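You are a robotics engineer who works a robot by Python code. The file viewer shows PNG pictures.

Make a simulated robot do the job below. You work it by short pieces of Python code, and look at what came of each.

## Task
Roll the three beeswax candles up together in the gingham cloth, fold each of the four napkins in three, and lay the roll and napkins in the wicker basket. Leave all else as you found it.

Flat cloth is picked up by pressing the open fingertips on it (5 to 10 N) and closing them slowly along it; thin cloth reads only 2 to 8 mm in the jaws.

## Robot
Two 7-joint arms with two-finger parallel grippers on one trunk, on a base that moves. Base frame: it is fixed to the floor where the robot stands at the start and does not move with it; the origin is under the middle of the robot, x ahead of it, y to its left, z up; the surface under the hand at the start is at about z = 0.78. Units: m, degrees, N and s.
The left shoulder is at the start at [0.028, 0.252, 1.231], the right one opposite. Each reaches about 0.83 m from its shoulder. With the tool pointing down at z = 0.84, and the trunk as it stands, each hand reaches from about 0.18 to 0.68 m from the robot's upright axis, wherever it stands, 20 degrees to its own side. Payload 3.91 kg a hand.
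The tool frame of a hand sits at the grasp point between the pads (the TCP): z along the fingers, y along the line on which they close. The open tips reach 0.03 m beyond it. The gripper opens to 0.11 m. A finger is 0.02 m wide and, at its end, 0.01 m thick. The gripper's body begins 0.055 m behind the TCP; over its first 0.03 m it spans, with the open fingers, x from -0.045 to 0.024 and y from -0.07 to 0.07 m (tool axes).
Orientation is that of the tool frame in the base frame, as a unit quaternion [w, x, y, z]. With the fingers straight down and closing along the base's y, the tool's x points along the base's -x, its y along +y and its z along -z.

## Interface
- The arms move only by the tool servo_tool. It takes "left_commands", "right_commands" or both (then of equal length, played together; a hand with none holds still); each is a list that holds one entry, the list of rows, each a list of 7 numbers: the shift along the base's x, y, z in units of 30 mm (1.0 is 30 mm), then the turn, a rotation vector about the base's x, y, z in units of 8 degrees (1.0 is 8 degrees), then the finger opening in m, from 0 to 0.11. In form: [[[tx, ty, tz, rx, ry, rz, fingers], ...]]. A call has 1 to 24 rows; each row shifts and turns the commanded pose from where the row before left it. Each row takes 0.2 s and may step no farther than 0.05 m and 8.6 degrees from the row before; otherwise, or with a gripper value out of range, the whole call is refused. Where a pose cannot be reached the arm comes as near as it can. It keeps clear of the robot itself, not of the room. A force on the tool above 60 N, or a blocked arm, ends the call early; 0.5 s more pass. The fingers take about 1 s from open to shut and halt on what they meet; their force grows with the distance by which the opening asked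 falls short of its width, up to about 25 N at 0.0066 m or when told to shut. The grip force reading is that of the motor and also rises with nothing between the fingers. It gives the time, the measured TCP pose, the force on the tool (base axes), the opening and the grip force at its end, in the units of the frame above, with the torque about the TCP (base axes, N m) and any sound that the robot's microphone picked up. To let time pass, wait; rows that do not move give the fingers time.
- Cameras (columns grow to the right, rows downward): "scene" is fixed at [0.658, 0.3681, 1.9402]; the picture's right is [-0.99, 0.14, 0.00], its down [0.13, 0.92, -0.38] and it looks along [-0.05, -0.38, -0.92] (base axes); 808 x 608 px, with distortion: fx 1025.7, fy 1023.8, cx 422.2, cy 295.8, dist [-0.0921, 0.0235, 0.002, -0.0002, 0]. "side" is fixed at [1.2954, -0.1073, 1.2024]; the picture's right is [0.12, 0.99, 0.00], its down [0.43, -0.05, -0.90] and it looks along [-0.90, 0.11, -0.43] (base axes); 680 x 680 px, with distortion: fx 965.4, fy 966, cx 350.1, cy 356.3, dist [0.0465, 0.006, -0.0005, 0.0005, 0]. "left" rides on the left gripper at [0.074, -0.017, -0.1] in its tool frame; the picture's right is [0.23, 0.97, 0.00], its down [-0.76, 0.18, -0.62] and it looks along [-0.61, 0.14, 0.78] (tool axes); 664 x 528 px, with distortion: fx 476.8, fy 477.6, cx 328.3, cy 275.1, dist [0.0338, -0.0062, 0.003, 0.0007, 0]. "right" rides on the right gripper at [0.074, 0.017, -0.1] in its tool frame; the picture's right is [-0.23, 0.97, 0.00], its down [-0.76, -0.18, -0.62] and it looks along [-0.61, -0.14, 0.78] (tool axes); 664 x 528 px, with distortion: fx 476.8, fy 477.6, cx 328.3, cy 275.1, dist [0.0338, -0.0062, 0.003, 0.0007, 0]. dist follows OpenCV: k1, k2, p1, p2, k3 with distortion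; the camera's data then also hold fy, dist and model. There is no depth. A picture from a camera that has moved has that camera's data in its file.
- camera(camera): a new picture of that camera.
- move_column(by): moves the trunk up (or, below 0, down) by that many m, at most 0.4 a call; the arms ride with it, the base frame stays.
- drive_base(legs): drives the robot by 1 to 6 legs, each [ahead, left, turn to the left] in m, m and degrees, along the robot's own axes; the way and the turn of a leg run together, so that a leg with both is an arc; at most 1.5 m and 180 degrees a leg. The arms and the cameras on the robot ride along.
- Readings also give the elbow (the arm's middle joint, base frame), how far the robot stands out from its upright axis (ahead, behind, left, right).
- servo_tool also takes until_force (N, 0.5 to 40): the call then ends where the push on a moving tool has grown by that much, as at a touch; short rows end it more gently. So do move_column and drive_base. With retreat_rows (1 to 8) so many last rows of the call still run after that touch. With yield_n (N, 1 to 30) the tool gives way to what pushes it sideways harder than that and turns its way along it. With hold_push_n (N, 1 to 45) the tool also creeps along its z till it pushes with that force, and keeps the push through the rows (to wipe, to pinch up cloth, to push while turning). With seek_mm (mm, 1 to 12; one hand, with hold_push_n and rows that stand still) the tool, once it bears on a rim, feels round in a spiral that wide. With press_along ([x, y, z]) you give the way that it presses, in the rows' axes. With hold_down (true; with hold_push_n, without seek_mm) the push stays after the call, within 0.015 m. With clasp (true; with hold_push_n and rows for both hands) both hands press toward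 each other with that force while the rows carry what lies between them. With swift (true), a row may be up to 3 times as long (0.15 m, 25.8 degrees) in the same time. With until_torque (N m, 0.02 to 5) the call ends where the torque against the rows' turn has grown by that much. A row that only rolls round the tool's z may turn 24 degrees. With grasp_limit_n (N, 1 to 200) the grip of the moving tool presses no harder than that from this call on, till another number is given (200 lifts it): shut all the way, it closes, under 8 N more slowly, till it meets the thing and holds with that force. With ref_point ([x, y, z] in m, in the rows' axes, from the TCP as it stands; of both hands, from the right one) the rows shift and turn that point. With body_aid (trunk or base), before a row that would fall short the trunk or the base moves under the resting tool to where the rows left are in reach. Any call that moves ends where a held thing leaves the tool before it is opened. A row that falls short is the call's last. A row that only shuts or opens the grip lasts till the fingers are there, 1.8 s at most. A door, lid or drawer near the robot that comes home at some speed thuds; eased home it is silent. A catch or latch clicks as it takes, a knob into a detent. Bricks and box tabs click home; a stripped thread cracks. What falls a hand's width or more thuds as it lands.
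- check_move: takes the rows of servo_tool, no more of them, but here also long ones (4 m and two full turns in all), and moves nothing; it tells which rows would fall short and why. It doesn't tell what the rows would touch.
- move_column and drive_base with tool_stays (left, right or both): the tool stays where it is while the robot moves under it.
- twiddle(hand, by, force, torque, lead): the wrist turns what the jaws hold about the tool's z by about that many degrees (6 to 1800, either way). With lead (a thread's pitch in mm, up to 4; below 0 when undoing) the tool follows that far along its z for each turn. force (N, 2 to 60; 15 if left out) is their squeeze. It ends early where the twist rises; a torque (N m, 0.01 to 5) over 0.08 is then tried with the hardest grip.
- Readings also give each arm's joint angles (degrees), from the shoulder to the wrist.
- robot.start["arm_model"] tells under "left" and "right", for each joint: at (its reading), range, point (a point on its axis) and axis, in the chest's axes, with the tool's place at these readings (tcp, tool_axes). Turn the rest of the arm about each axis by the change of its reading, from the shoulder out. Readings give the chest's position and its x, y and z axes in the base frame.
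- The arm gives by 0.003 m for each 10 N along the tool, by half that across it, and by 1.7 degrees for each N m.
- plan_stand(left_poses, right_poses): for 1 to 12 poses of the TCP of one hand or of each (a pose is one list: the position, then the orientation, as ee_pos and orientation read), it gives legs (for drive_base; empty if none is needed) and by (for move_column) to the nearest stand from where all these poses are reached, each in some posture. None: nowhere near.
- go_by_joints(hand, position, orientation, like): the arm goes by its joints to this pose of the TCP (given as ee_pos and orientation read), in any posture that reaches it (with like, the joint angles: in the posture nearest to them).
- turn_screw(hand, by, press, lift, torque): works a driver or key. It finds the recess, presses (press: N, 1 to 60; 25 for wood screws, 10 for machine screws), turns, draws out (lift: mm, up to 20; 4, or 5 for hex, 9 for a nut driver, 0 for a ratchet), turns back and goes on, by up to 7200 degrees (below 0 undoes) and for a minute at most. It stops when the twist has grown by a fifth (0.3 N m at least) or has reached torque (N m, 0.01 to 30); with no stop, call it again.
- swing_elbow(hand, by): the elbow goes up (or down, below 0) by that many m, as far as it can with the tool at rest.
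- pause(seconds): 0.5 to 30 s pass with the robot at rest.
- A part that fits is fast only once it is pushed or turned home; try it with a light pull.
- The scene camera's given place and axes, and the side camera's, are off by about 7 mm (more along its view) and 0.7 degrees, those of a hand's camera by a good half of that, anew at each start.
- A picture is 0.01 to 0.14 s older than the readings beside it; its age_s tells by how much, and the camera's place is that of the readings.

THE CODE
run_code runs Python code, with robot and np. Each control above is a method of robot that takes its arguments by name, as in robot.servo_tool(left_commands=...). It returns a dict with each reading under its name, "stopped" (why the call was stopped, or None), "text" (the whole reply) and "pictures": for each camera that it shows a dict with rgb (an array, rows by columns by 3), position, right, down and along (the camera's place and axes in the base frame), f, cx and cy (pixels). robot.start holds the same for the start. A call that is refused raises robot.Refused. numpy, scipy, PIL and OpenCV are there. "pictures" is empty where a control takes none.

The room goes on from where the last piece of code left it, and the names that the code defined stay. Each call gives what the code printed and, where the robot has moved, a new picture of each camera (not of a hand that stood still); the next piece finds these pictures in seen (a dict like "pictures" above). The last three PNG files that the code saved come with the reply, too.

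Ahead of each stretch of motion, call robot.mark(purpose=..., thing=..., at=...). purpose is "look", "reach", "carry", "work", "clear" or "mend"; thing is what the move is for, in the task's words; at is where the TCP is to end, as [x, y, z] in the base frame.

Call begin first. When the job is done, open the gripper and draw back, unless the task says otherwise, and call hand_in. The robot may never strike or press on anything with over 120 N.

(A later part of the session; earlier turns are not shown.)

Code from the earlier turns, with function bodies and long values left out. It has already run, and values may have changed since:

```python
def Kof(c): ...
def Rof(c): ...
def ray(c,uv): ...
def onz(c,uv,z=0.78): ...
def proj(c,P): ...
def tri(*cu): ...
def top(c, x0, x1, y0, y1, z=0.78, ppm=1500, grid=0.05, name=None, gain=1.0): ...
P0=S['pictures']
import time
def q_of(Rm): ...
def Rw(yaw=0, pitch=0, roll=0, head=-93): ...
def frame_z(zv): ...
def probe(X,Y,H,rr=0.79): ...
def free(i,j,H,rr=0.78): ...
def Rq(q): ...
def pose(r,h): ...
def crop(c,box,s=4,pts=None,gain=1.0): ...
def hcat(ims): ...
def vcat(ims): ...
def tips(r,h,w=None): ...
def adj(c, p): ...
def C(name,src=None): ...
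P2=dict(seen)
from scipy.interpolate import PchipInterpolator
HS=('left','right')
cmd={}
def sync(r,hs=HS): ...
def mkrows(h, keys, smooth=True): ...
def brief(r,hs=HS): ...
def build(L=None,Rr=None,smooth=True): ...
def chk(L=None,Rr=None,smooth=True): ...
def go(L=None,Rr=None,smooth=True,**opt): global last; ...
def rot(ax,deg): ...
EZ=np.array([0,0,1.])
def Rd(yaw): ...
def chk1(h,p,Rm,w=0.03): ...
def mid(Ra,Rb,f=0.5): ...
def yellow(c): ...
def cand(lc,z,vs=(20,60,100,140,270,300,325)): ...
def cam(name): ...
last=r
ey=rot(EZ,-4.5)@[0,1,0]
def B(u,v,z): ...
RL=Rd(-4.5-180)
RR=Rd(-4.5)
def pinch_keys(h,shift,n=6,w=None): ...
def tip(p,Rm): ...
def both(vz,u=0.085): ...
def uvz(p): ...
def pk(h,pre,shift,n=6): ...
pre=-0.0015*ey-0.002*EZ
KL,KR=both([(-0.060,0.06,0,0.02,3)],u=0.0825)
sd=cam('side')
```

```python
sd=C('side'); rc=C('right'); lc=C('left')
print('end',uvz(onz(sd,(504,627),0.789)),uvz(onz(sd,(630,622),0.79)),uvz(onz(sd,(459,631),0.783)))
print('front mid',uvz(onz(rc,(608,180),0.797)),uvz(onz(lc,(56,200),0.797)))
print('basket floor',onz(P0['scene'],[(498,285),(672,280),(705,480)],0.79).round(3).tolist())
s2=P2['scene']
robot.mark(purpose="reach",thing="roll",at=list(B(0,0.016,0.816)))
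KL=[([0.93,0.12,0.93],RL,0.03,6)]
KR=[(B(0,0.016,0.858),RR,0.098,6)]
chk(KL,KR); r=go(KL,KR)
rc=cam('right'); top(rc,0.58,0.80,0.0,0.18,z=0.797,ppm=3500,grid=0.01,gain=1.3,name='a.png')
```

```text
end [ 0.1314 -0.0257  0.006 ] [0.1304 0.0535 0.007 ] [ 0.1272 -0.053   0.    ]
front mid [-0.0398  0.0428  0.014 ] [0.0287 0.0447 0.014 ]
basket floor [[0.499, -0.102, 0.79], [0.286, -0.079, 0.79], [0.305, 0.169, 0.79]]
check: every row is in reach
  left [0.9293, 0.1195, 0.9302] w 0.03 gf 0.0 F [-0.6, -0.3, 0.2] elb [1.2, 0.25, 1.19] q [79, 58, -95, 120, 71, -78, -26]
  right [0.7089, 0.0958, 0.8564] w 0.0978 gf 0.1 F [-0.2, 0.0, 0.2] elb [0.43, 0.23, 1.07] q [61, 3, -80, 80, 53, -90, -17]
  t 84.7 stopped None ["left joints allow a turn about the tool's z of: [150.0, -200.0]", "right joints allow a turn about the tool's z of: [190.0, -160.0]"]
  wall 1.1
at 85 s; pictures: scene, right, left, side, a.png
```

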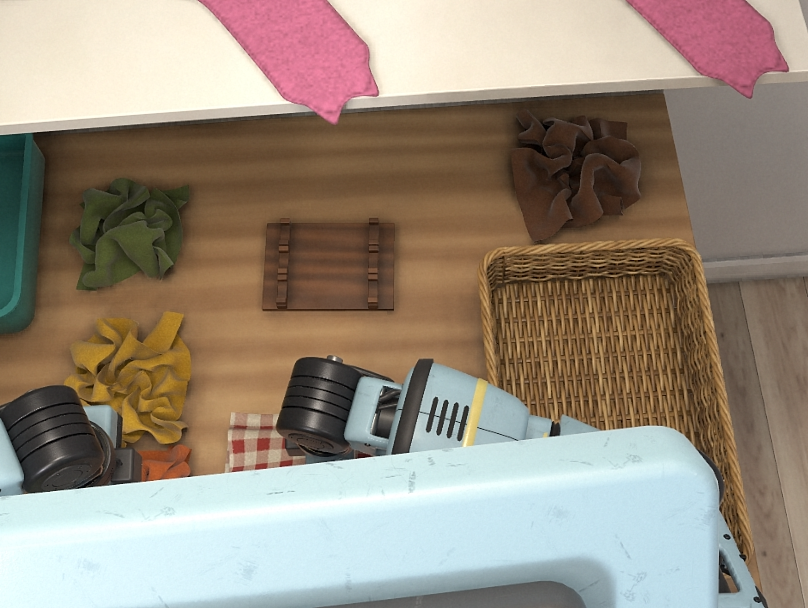

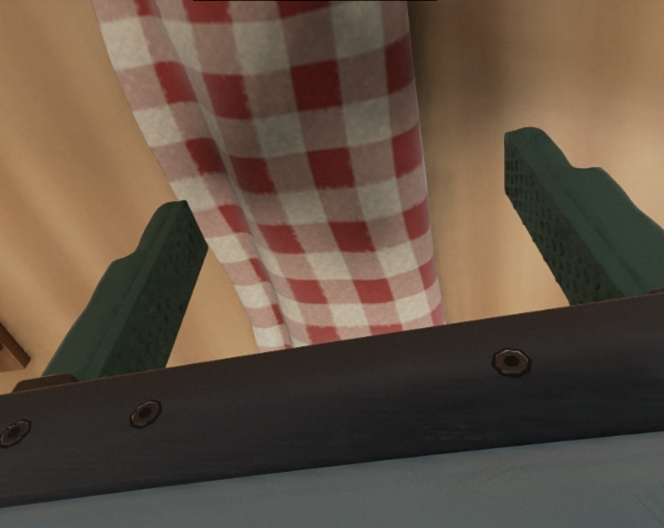

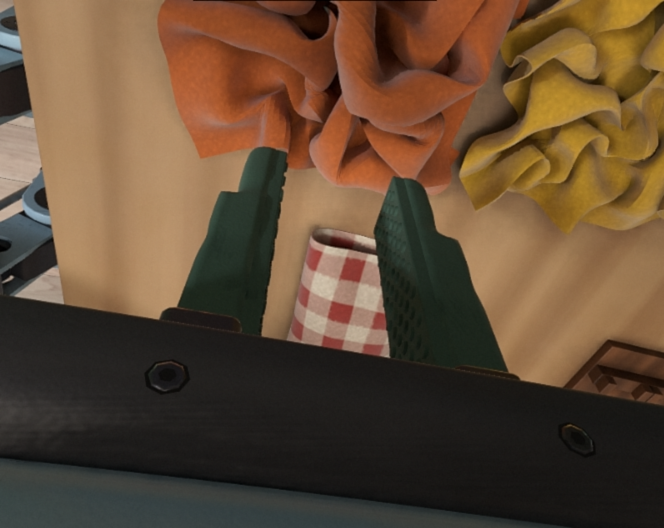

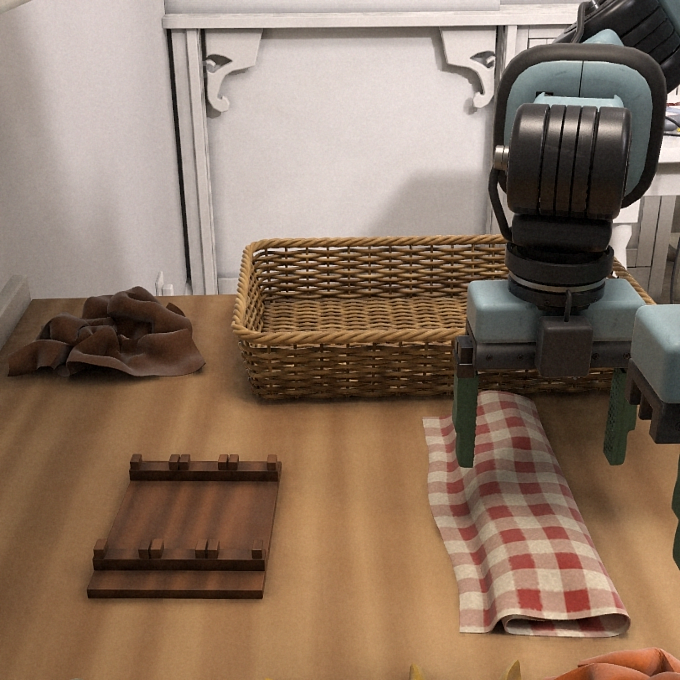

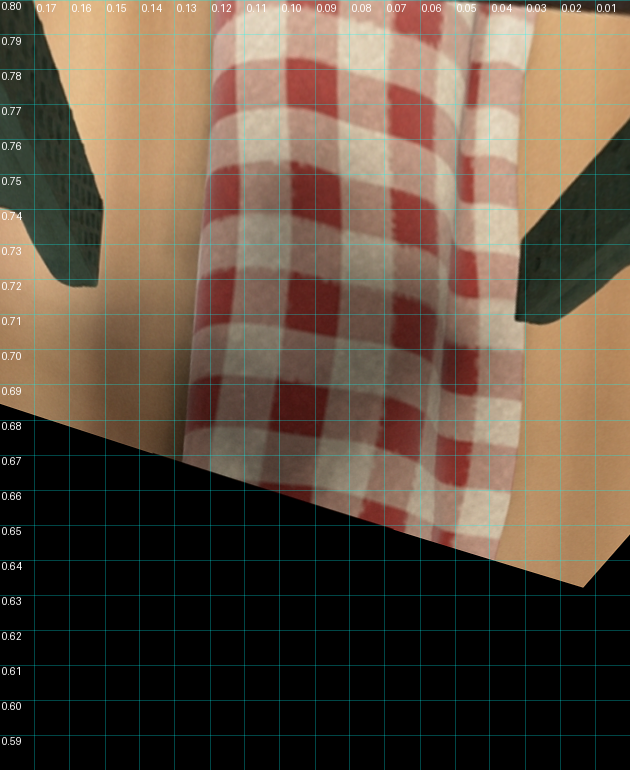

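```python
r=go(Rr=[(B(0,0.008,0.832),None,0.090,2),(B(0,0.008,0.8165),None,0.090,2),(None,None,0.0,1)],smooth=False,grasp_limit_n=12)
robot.mark(purpose="carry",thing="roll",at=[0.35,0.08,0.825])
r=go(Rr=[(B(0,0.008,0.87),None,None,4)])
sd=cam('side'); crop(sd,(420,300,680,660),3.5,None,1.3).save('b.png')
```

```text
right [0.7089, 0.088, 0.8162] w 0.0641 gf 12.0 F [0.2, 0.4, 0.4] elb [0.44, 0.24, 1.06] q [58, 2, -81, 72, 51, -84, -21]
  t 87.7 stopped None ["right joints allow a turn about the tool's z of: [190.0, -160.0]"]
  wall 11.9
  right [0.7088, 0.0871, 0.8602] w 0.0465 gf 0.1 F [-0.1, -0.1, 0.3] elb [0.44, 0.23, 1.07] q [62, 3, -80, 77, 54, -90, -18]
  t 88.8 stopped stopped in row 4 (right hand): the held thing left the tool; the commanded pose is now the measured one ["right joints allow a turn about the tool's z of: [190.0, -160.0]", 'stopped in row 4 (right hand): the held thing left the tool; the commanded pose is now the measured one']
  wall 8.2
at 89 s; pictures: scene, right, side, b.png
```

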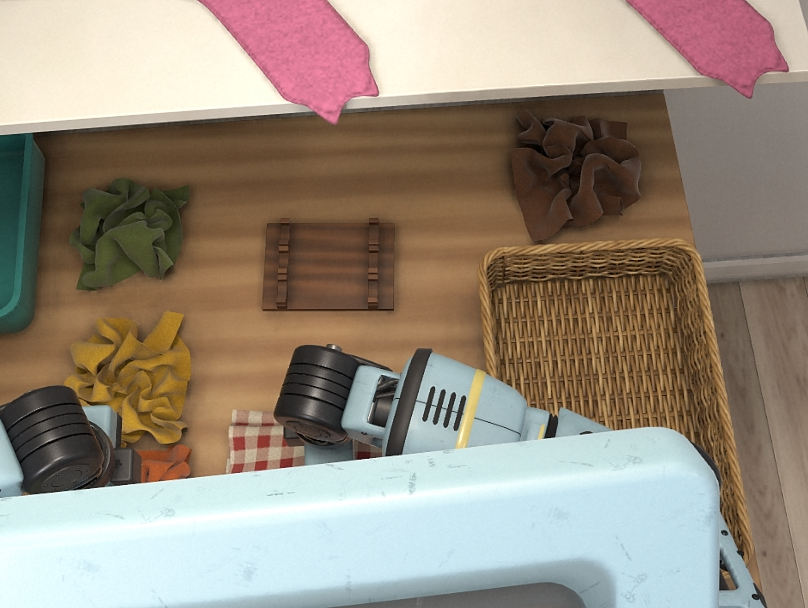

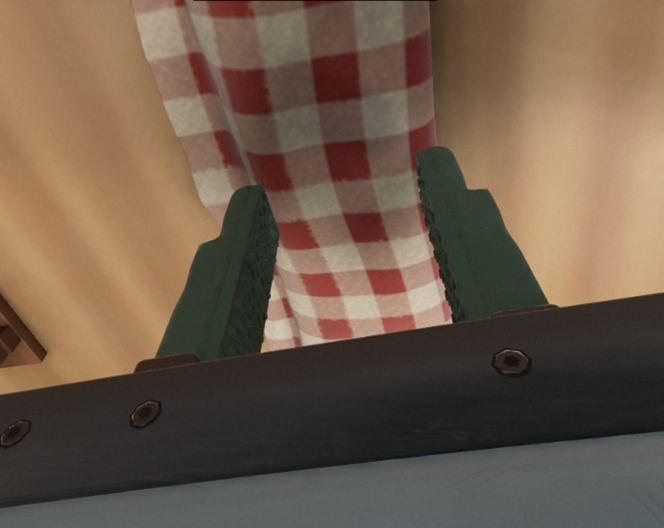

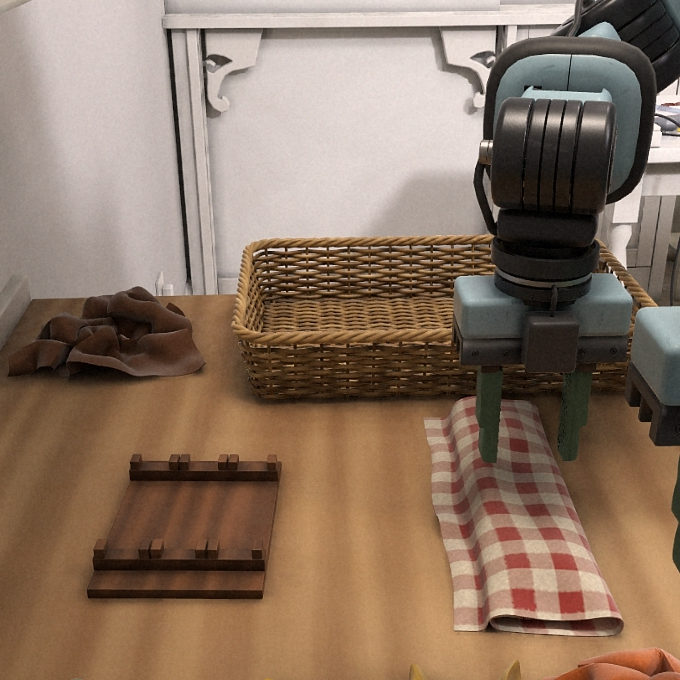

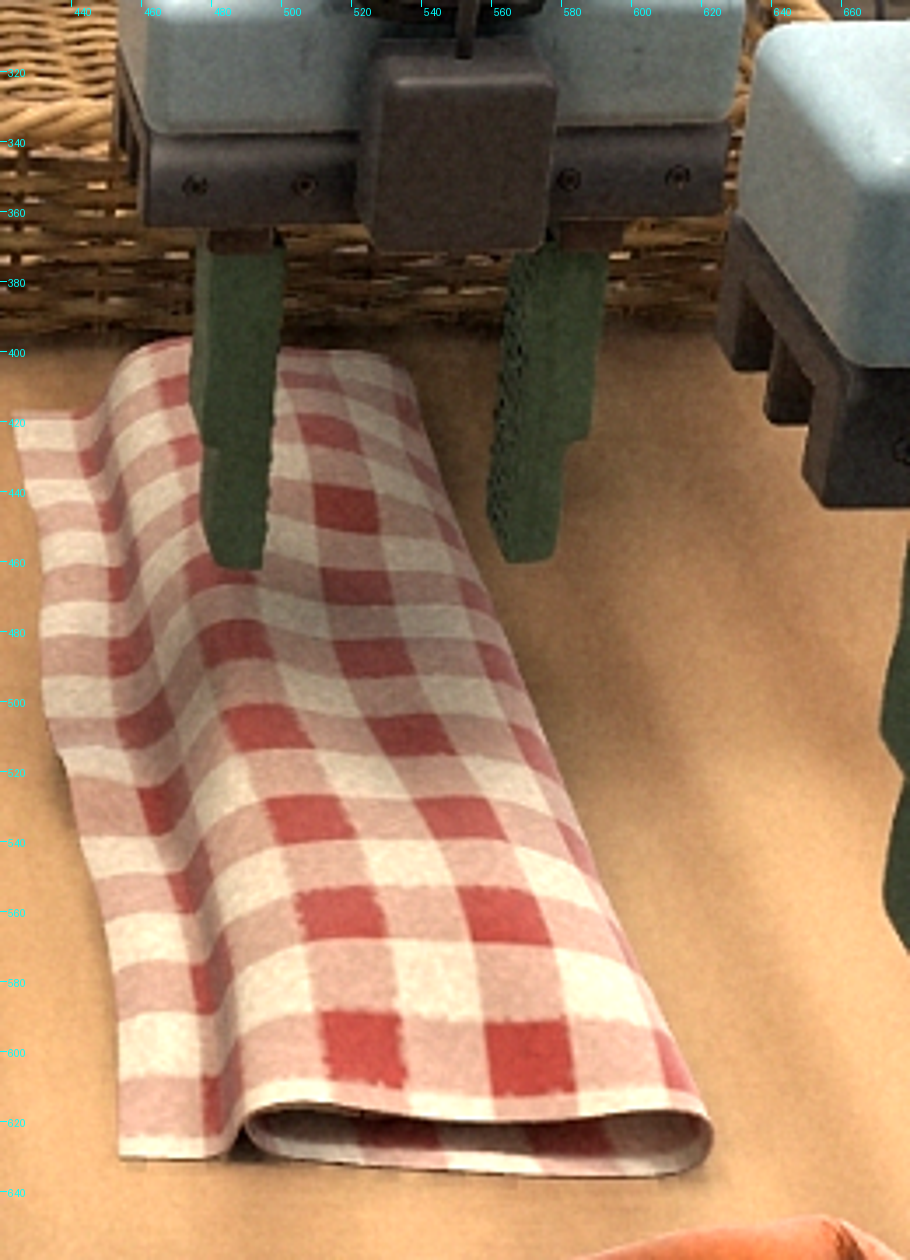

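```python
sync(last,['right'])
robot.mark(purpose="mend",thing="roll",at=list(B(-0.13,0.006,0.813)))
KL=[(B(0.16,0.02,0.90),RL,0.08,2),(B(0.118,0.006,0.852),RL,0.102,3)]
KR=[(B(-0.130,0.004,0.852),RR,0.102,5)]
chk(KL,KR); r=go(KL,KR,grasp_limit_n=200)
lc=cam('left'); rc=cam('right')
vcat([top(lc,0.75,0.88,-0.01,0.17,z=0.792,ppm=4500,grid=0.01,gain=1.3),top(rc,0.53,0.66,-0.01,0.17,z=0.792,ppm=4500,grid=0.01,gain=1.3)]).save('a.png')
```

```text
check: every row is in reach
  left [0.825, 0.0763, 0.8516] w 0.1025 gf 0.1 F [-0.1, 0.2, 0.2] elb [1.1, 0.19, 1.14] q [72, 36, -96, 99, 66, -74, -22]
  right [0.5785, 0.0942, 0.8527] w 0.1022 gf 0.0 F [-0.1, -0.2, 0.3] elb [0.32, 0.26, 1.07] q [59, 23, -78, 93, 55, -88, -23]
  t 90.4 stopped None ["left joints allow a turn about the tool's z of: [150.0, -250.0]", "right joints allow a turn about the tool's z of: [240.0, -160.0]"]
  wall 1.3
at 90 s; pictures: scene, right, left, side, a.png
```

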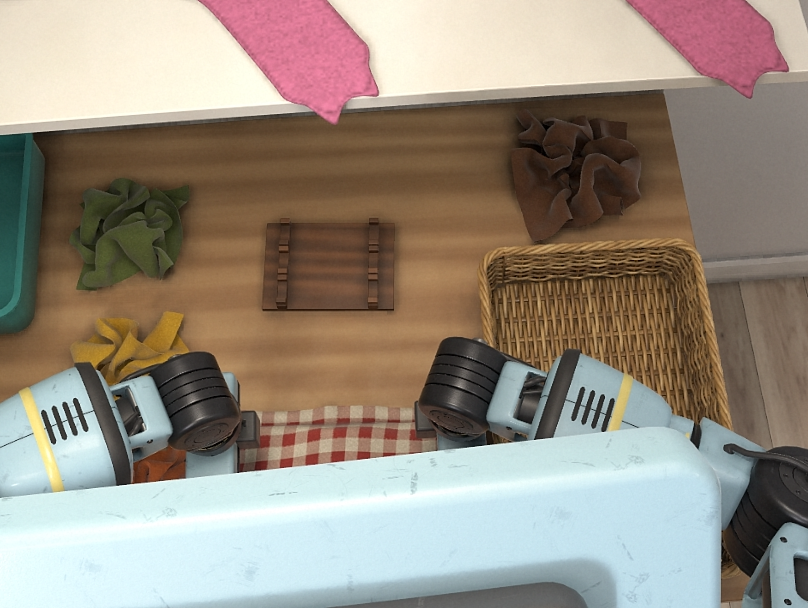

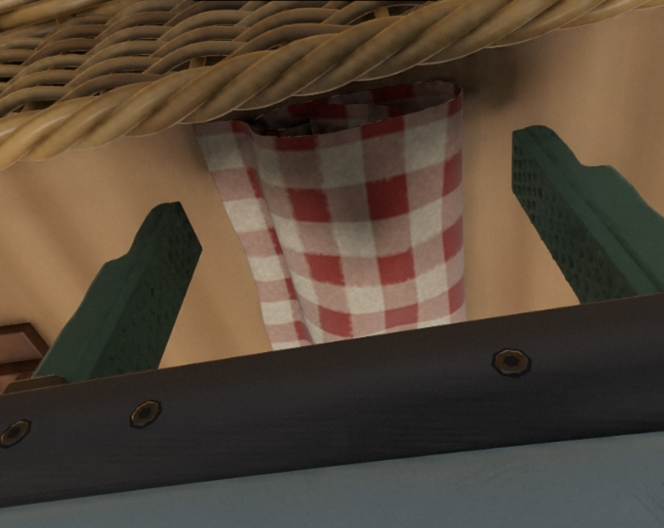

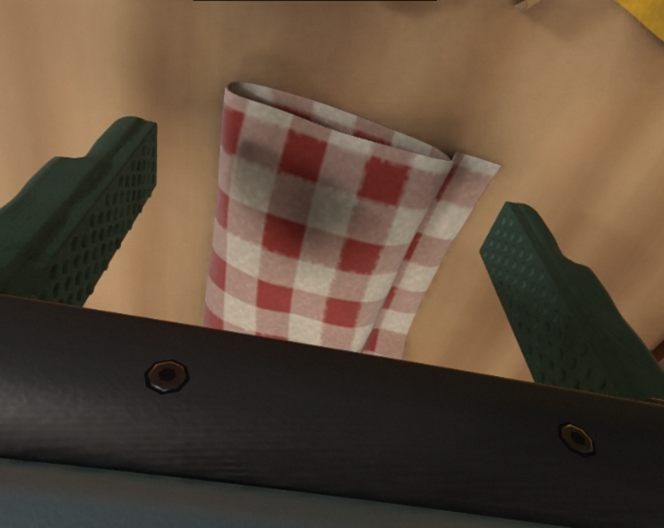

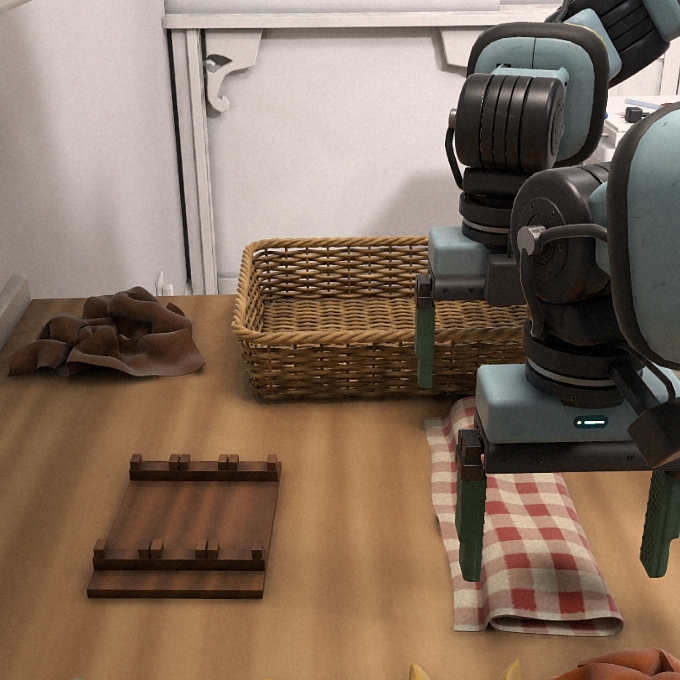

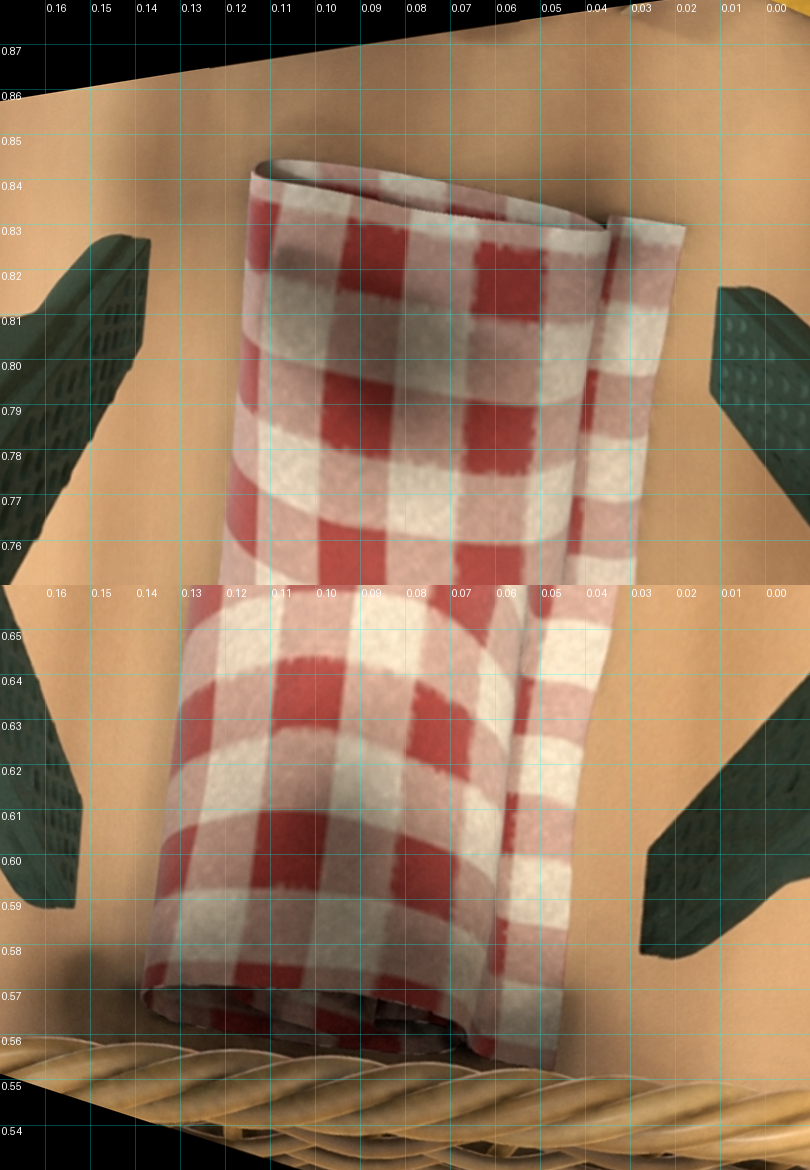

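```python
RL6=Rd(-186); RR6=Rd(-6)
r=go(L=[([0.8195,0.0755,0.8135],RL6,0.102,3)],Rr=[([0.581,0.098,0.8132],RR6,0.102,3)])
r=go(L=[(None,None,0.012,9),(None,None,0.0,1)],Rr=[(None,None,0.012,9),(None,None,0.0,1)],smooth=False)
lc=cam('left'); rc=cam('right'); sd=cam('side')
vcat([hcat([crop(lc,(150,30,500,330),2,None,1.6),crop(rc,(160,30,510,330),2,None,1.6)]),crop(sd,(420,380,680,660),3,None,1.3)]).save('a.png')
```

```text
left [0.8201, 0.0753, 0.8131] w 0.1025 gf 0.0 F [-0.2, -0.2, 0.1] elb [1.08, 0.19, 1.12] q [70, 32, -98, 93, 65, -70, -25]
  right [0.5819, 0.0975, 0.8134] w 0.1022 gf 0.0 F [-0.1, 0.1, 0.2] elb [0.33, 0.27, 1.06] q [56, 22, -79, 89, 52, -84, -23]
  t 91.4 stopped None ["left joints allow a turn about the tool's z of: [150.0, -250.0]", "right joints allow a turn about the tool's z of: [230.0, -160.0]"]
  wall 2.4
  left [0.8198, 0.0748, 0.8134] w 0.0031 gf 9.8 F [-0.4, 0.4, 0.5] elb [1.08, 0.19, 1.12] q [70, 32, -98, 93, 65, -70, -25]
  right [0.5818, 0.0985, 0.8144] w 0.0046 gf 24.9 F [-0.3, 0.1, 0.5] elb [0.33, 0.27, 1.06] q [56, 22, -79, 89, 52, -84, -23]
  t 109.4 stopped None ["left joints allow a turn about the tool's z of: [150.0, -250.0]", "right joints allow a turn about the tool's z of: [230.0, -160.0]"]
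  wall 169.7
at 109 s; pictures: scene, right, left, side, a.png
```

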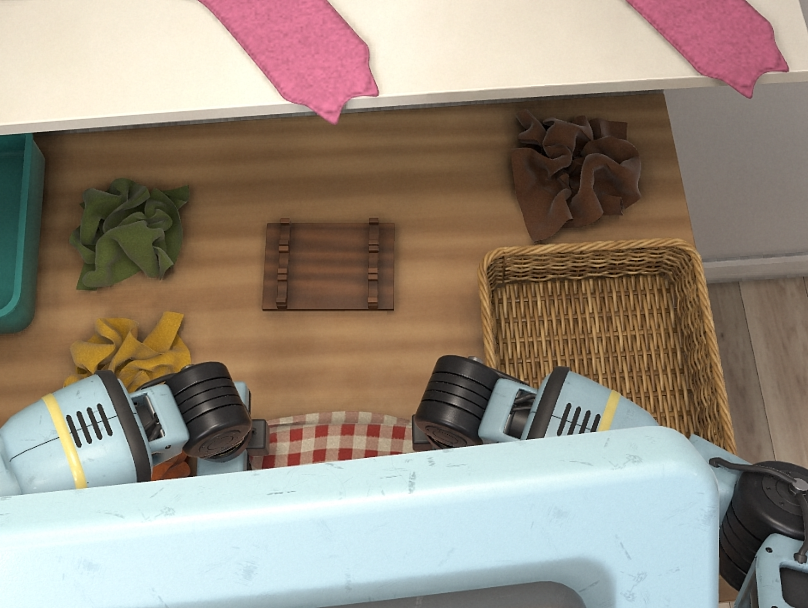

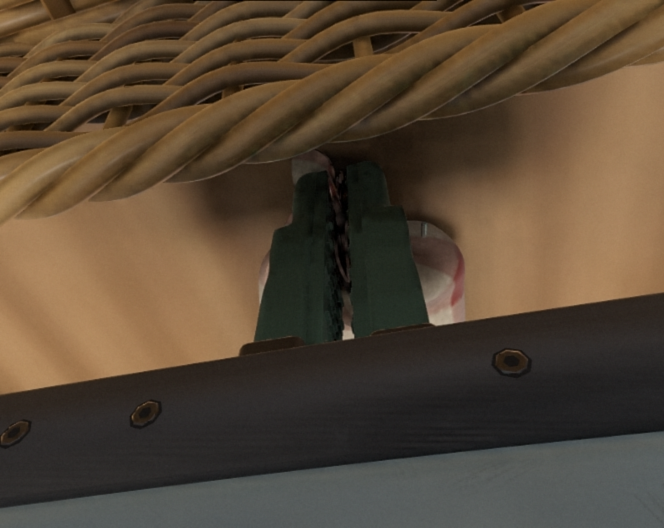

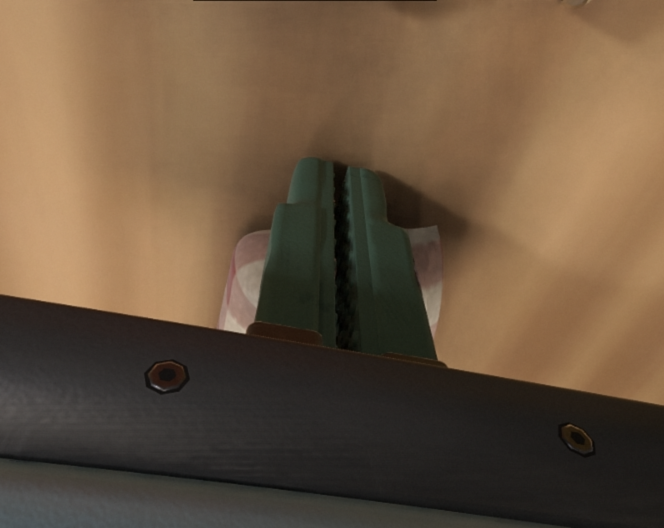

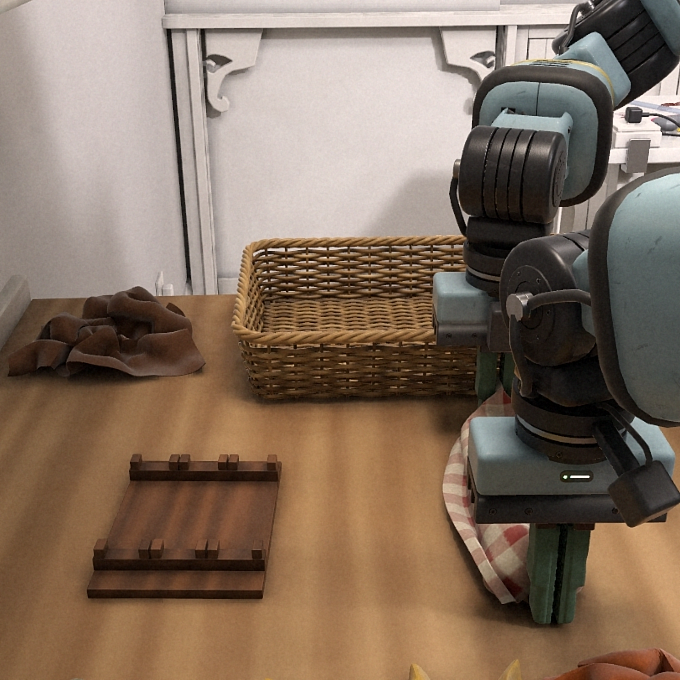

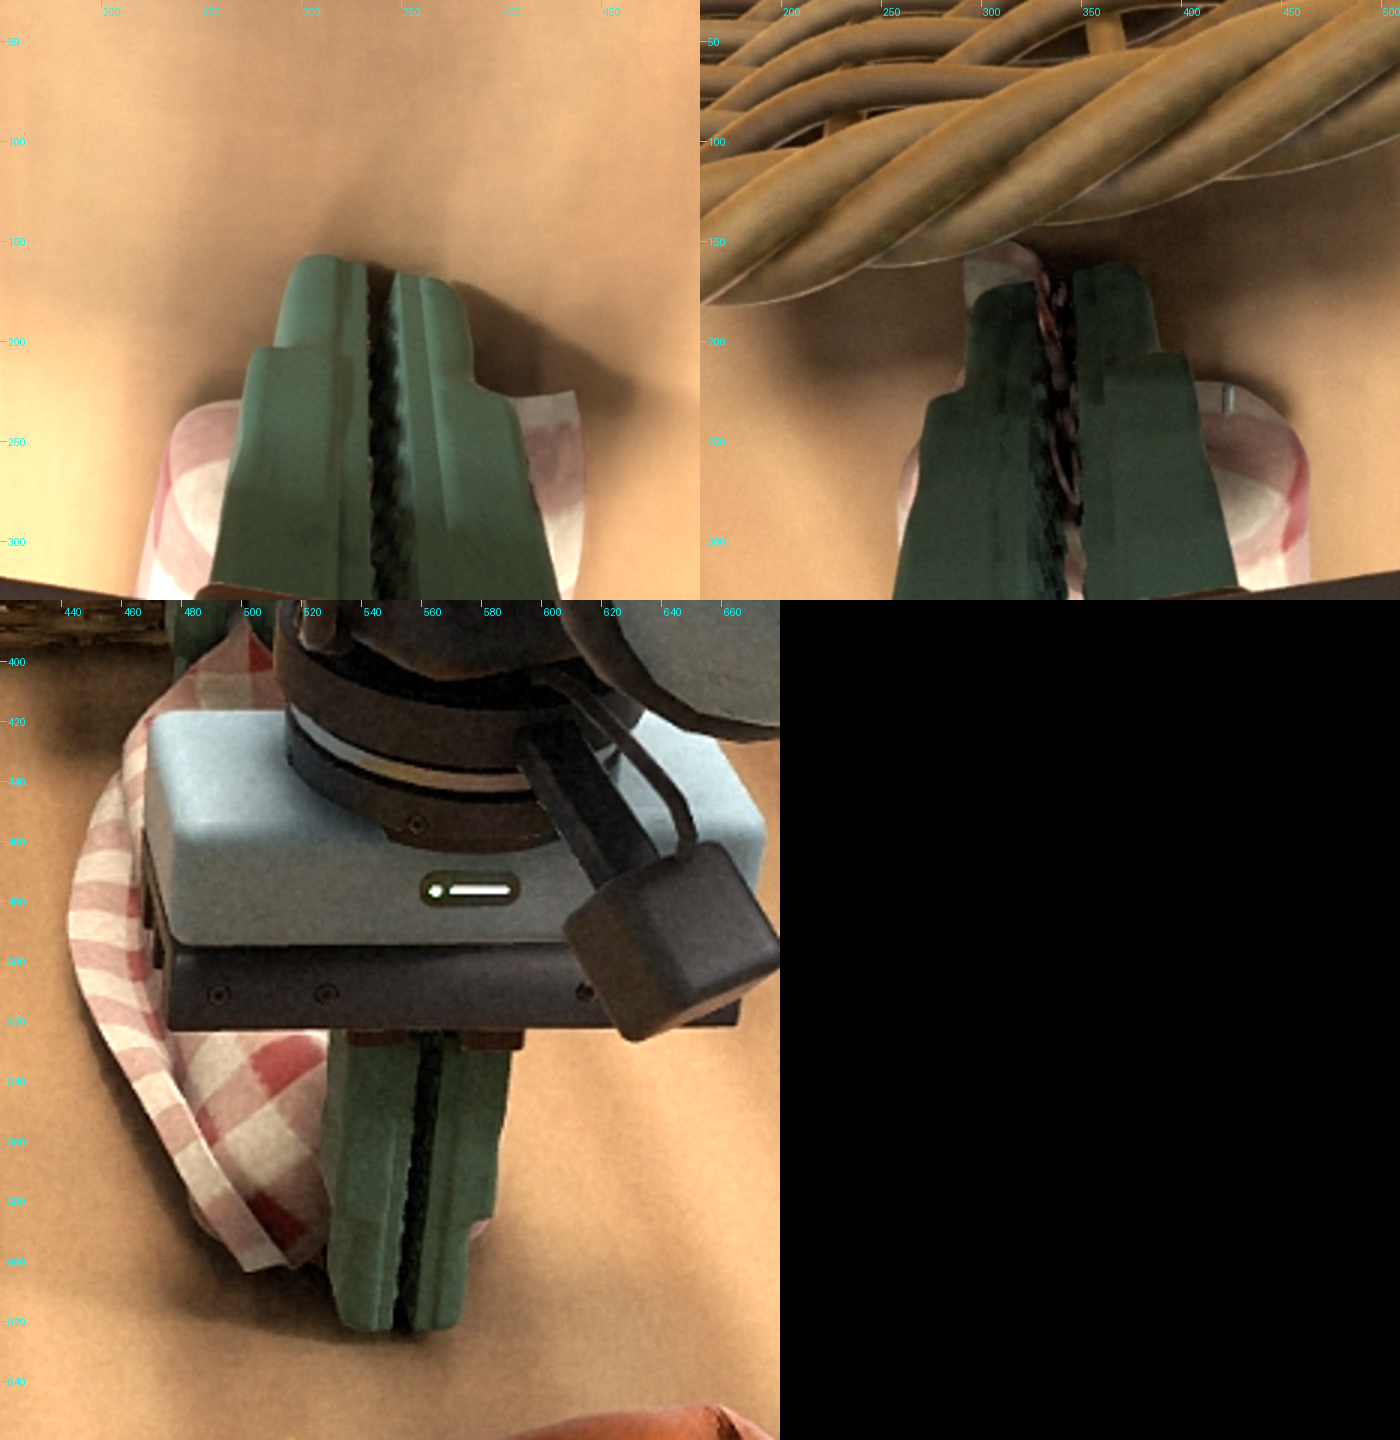

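```python
robot.mark(purpose="carry",thing="roll",at=[0.364,0.207,0.825])
r=go(L=[([0.8190,0.0755,0.816],None,0.0,1)],grasp_limit_n=200)
r=go(L=[([0.8180,0.0757,0.846],None,0.0,6)],Rr=[([0.5815,0.098,0.846],None,0.0,6)])
r=robot.pause(seconds=0.5); last=r; brief(r)
lc=cam('left'); rc=cam('right'); sd=cam('side')
vcat([hcat([crop(lc,(150,30,500,330),2,None,1.6),crop(rc,(160,30,510,330),2,None,1.6)]),crop(sd,(420,380,680,660),3,None,1.3)]).save('a.png')
```

```text
left [0.8197, 0.0747, 0.8154] w 0.003 gf 9.1 F [-0.3, 0.1, -0.6] elb [1.08, 0.19, 1.12] q [70, 33, -98, 94, 65, -70, -25]
  t 109.9 stopped None ["left joints allow a turn about the tool's z of: [150.0, -250.0]"]
  wall 8.2
  left [0.8187, 0.0752, 0.846] w 0.003 gf 9.5 F [-0.4, -0.1, -1.0] elb [1.09, 0.19, 1.14] q [72, 34, -96, 97, 66, -74, -24]
  right [0.5819, 0.0982, 0.8461] w 0.0045 gf 25.2 F [-0.3, -0.1, -1.0] elb [0.32, 0.26, 1.07] q [59, 23, -78, 93, 55, -87, -21]
  t 111.6 stopped None ["left joints allow a turn about the tool's z of: [150.0, -250.0]", "right joints allow a turn about the tool's z of: [230.0, -160.0]"]
  wall 25.4
  left [0.8185, 0.0751, 0.8461] w 0.003 gf 9.2 F [-0.2, -0.1, -1.2] elb [1.09, 0.19, 1.14] q [72, 34, -96, 97, 66, -74, -24]
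  right [0.5818, 0.0978, 0.8462] w 0.0045 gf 25.0 F [-0.2, 0.0, -1.2] elb [0.32, 0.26, 1.07] q [59, 23, -78, 93, 55, -87, -21]
  t 112.1 stopped None
at 112 s; pictures: scene, right, left, side, a.png
```

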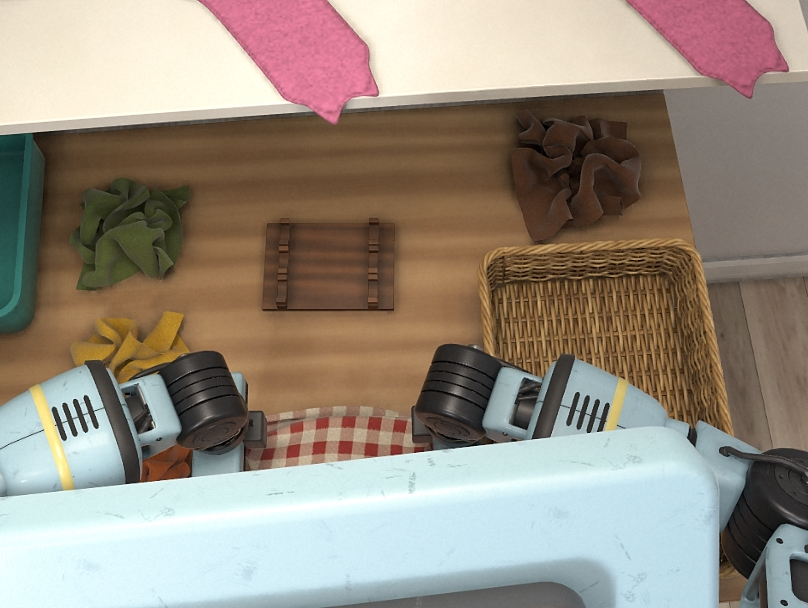

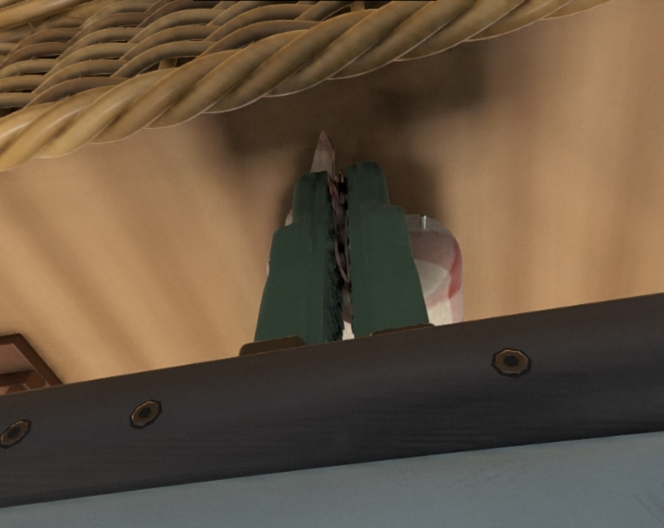

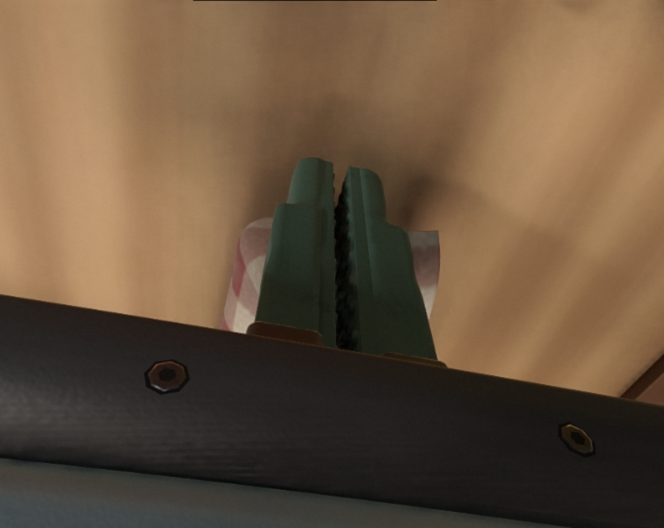

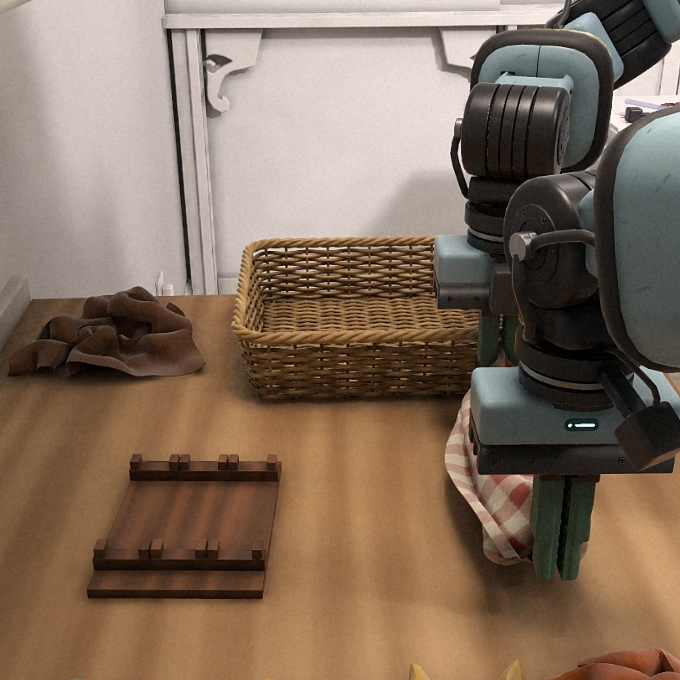

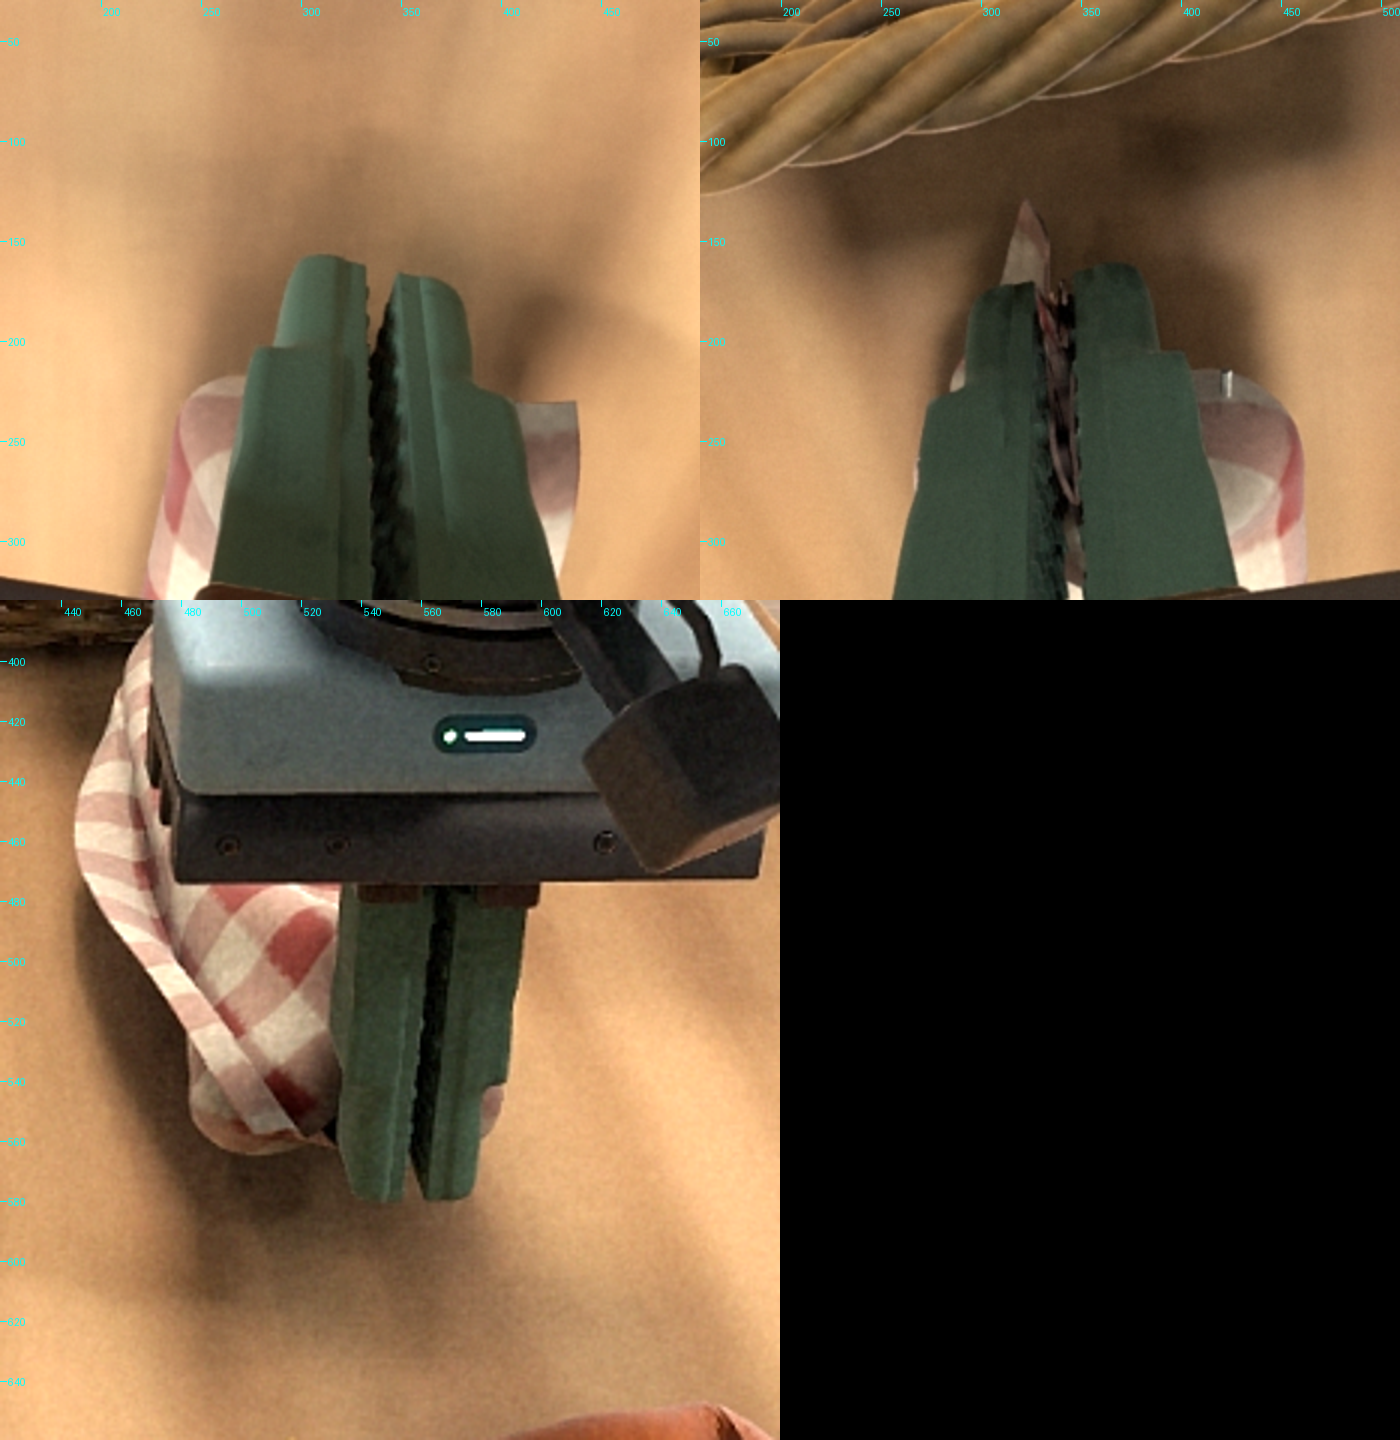

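```python
def rigid(keys,spread=0.0):
    # keys: (centre xyz, total yaw change deg, nrows); both hands move as one body
    pl,pr=cmd['left'][0],cmd['right'][0]; c0=(pl+pr)/2; T=[0];V=[np.r_[c0,0]]
    for c,a,n in keys: T.append(T[-1]+n);V.append(np.r_[c,a])
    ts=np.arange(1,T[-1]+1); V=np.array(V)
    X=PchipInterpolator(T,V)(ts) if len(T)>2 else np.array([V[0]+(V[1]-V[0])*(0.5-0.5*np.cos(np.pi*t/T[-1])) for t in ts])
    out=[]
    for h in HS:
        d=cmd[h][0]-c0
        out.append([(x[:3]+rot(EZ,x[3])@d*(1+spread*t/T[-1]/np.linalg.norm(d)/2),rot(EZ,x[3])@cmd[h][1],None,1) for x,t in zip(X,ts)])
    return out
def leg_to(X,Y,H):
    x,y,h=last['robot x, y, heading']; th=np.radians(H-h); d=(rot(EZ,-h)@[X-x,Y-y,0])[:2]
    V=np.eye(2) if abs(th)<1e-6 else np.array([[np.sin(th),-(1-np.cos(th))],[1-np.cos(th),np.sin(th)]])/th
    a=np.linalg.solve(V,d); return [float(a[0]),float(a[1]),float(H-h)]
def drive(X,Y,H,**kw):
    global last
    t=time.time(); r=robot.drive_base(legs=[leg_to(X,Y,H)],**kw); last=r; sync(r); brief(r); print('  base',r['robot x, y, heading'],'wall',round(time.time()-t,1)); return r
KL,KR=rigid([([0.715,0.078,0.895],-12,4),([0.77,0.045,0.925],-49.5,8)])
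chk(KL,KR,False); r=go(KL,KR,smooth=False)
print(leg_to(0.60,0.50,-134))
```

```text
check: every row is in reach
  left [0.8384, -0.0531, 0.9251] w 0.0029 gf 9.5 F [-0.2, 0.0, -1.0] elb [1.05, 0.16, 1.19] q [84, 28, -94, 74, 81, -77, -94]
  right [0.7016, 0.1423, 0.9255] w 0.0045 gf 24.7 F [0.0, -0.3, -0.7] elb [0.41, 0.23, 1.07] q [60, 7, -75, 98, 55, -102, 43]
  t 115.1 stopped None ["left joints allow a turn about the tool's z of: [70.0, -270.0]", "right joints allow a turn about the tool's z of: [140.0, -220.0]"]
  wall 40.3
[0.025448703593393913, -0.09694323291746926, -39.599999999999994]
at 115 s; pictures: scene, right, left, side
```

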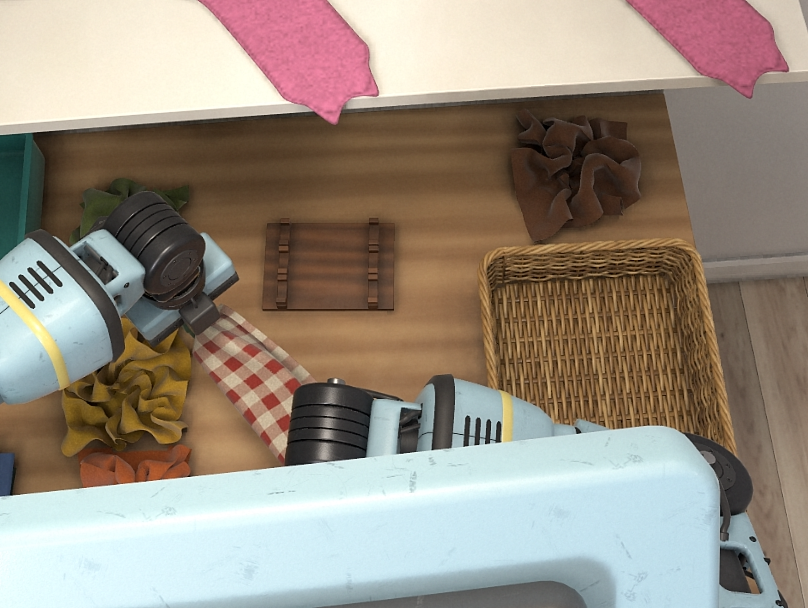

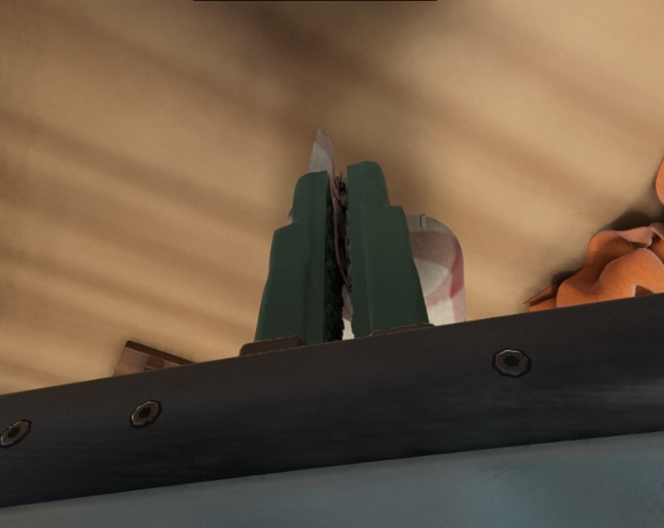

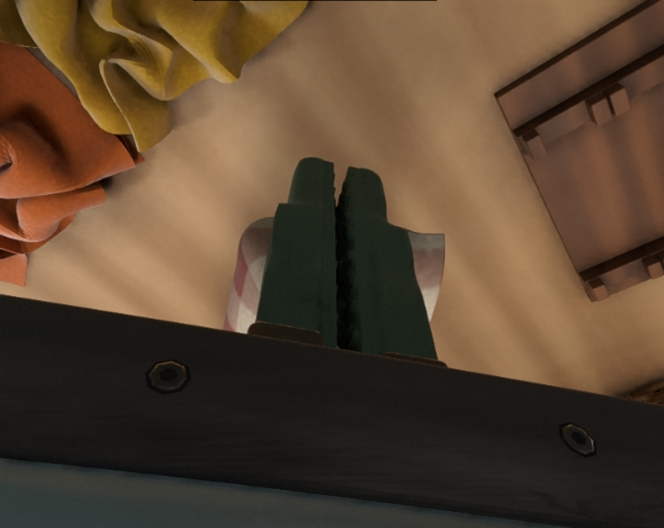

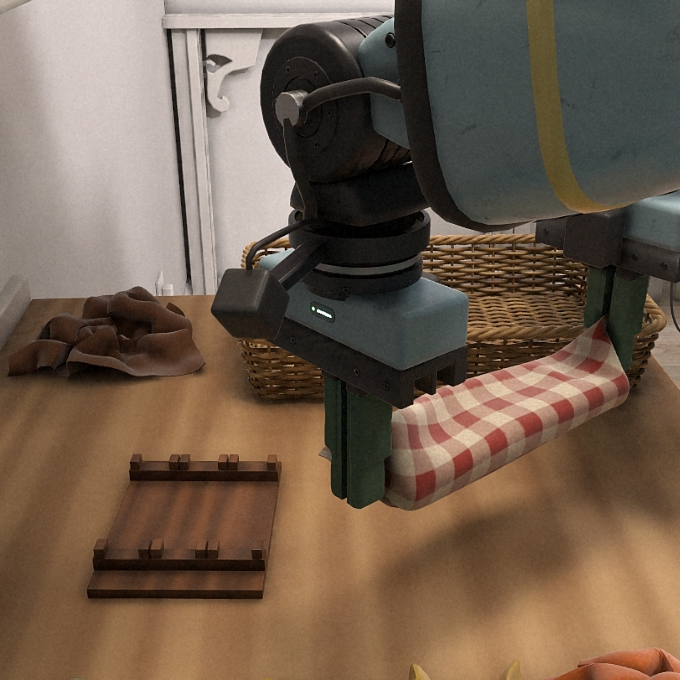

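```python
r=drive(0.60,0.50,-134)
```

```text
left [0.3588, 0.0001, 0.9249] w 0.0029 gf 9.3 F [-0.1, 0.0, -1.1] elb [0.66, 0.02, 1.19] q [84, 28, -94, 74, 81, -77, -94]
  right [0.3815, 0.237, 0.9257] w 0.0045 gf 25.5 F [-0.1, 0.2, -0.8] elb [0.22, 0.5, 1.07] q [60, 7, -75, 98, 55, -102, 43]
  t 131.7 stopped None 
  base [0.5987, 0.5022, -135.1] wall 188.3
at 132 s; pictures: scene, right, left, side
```

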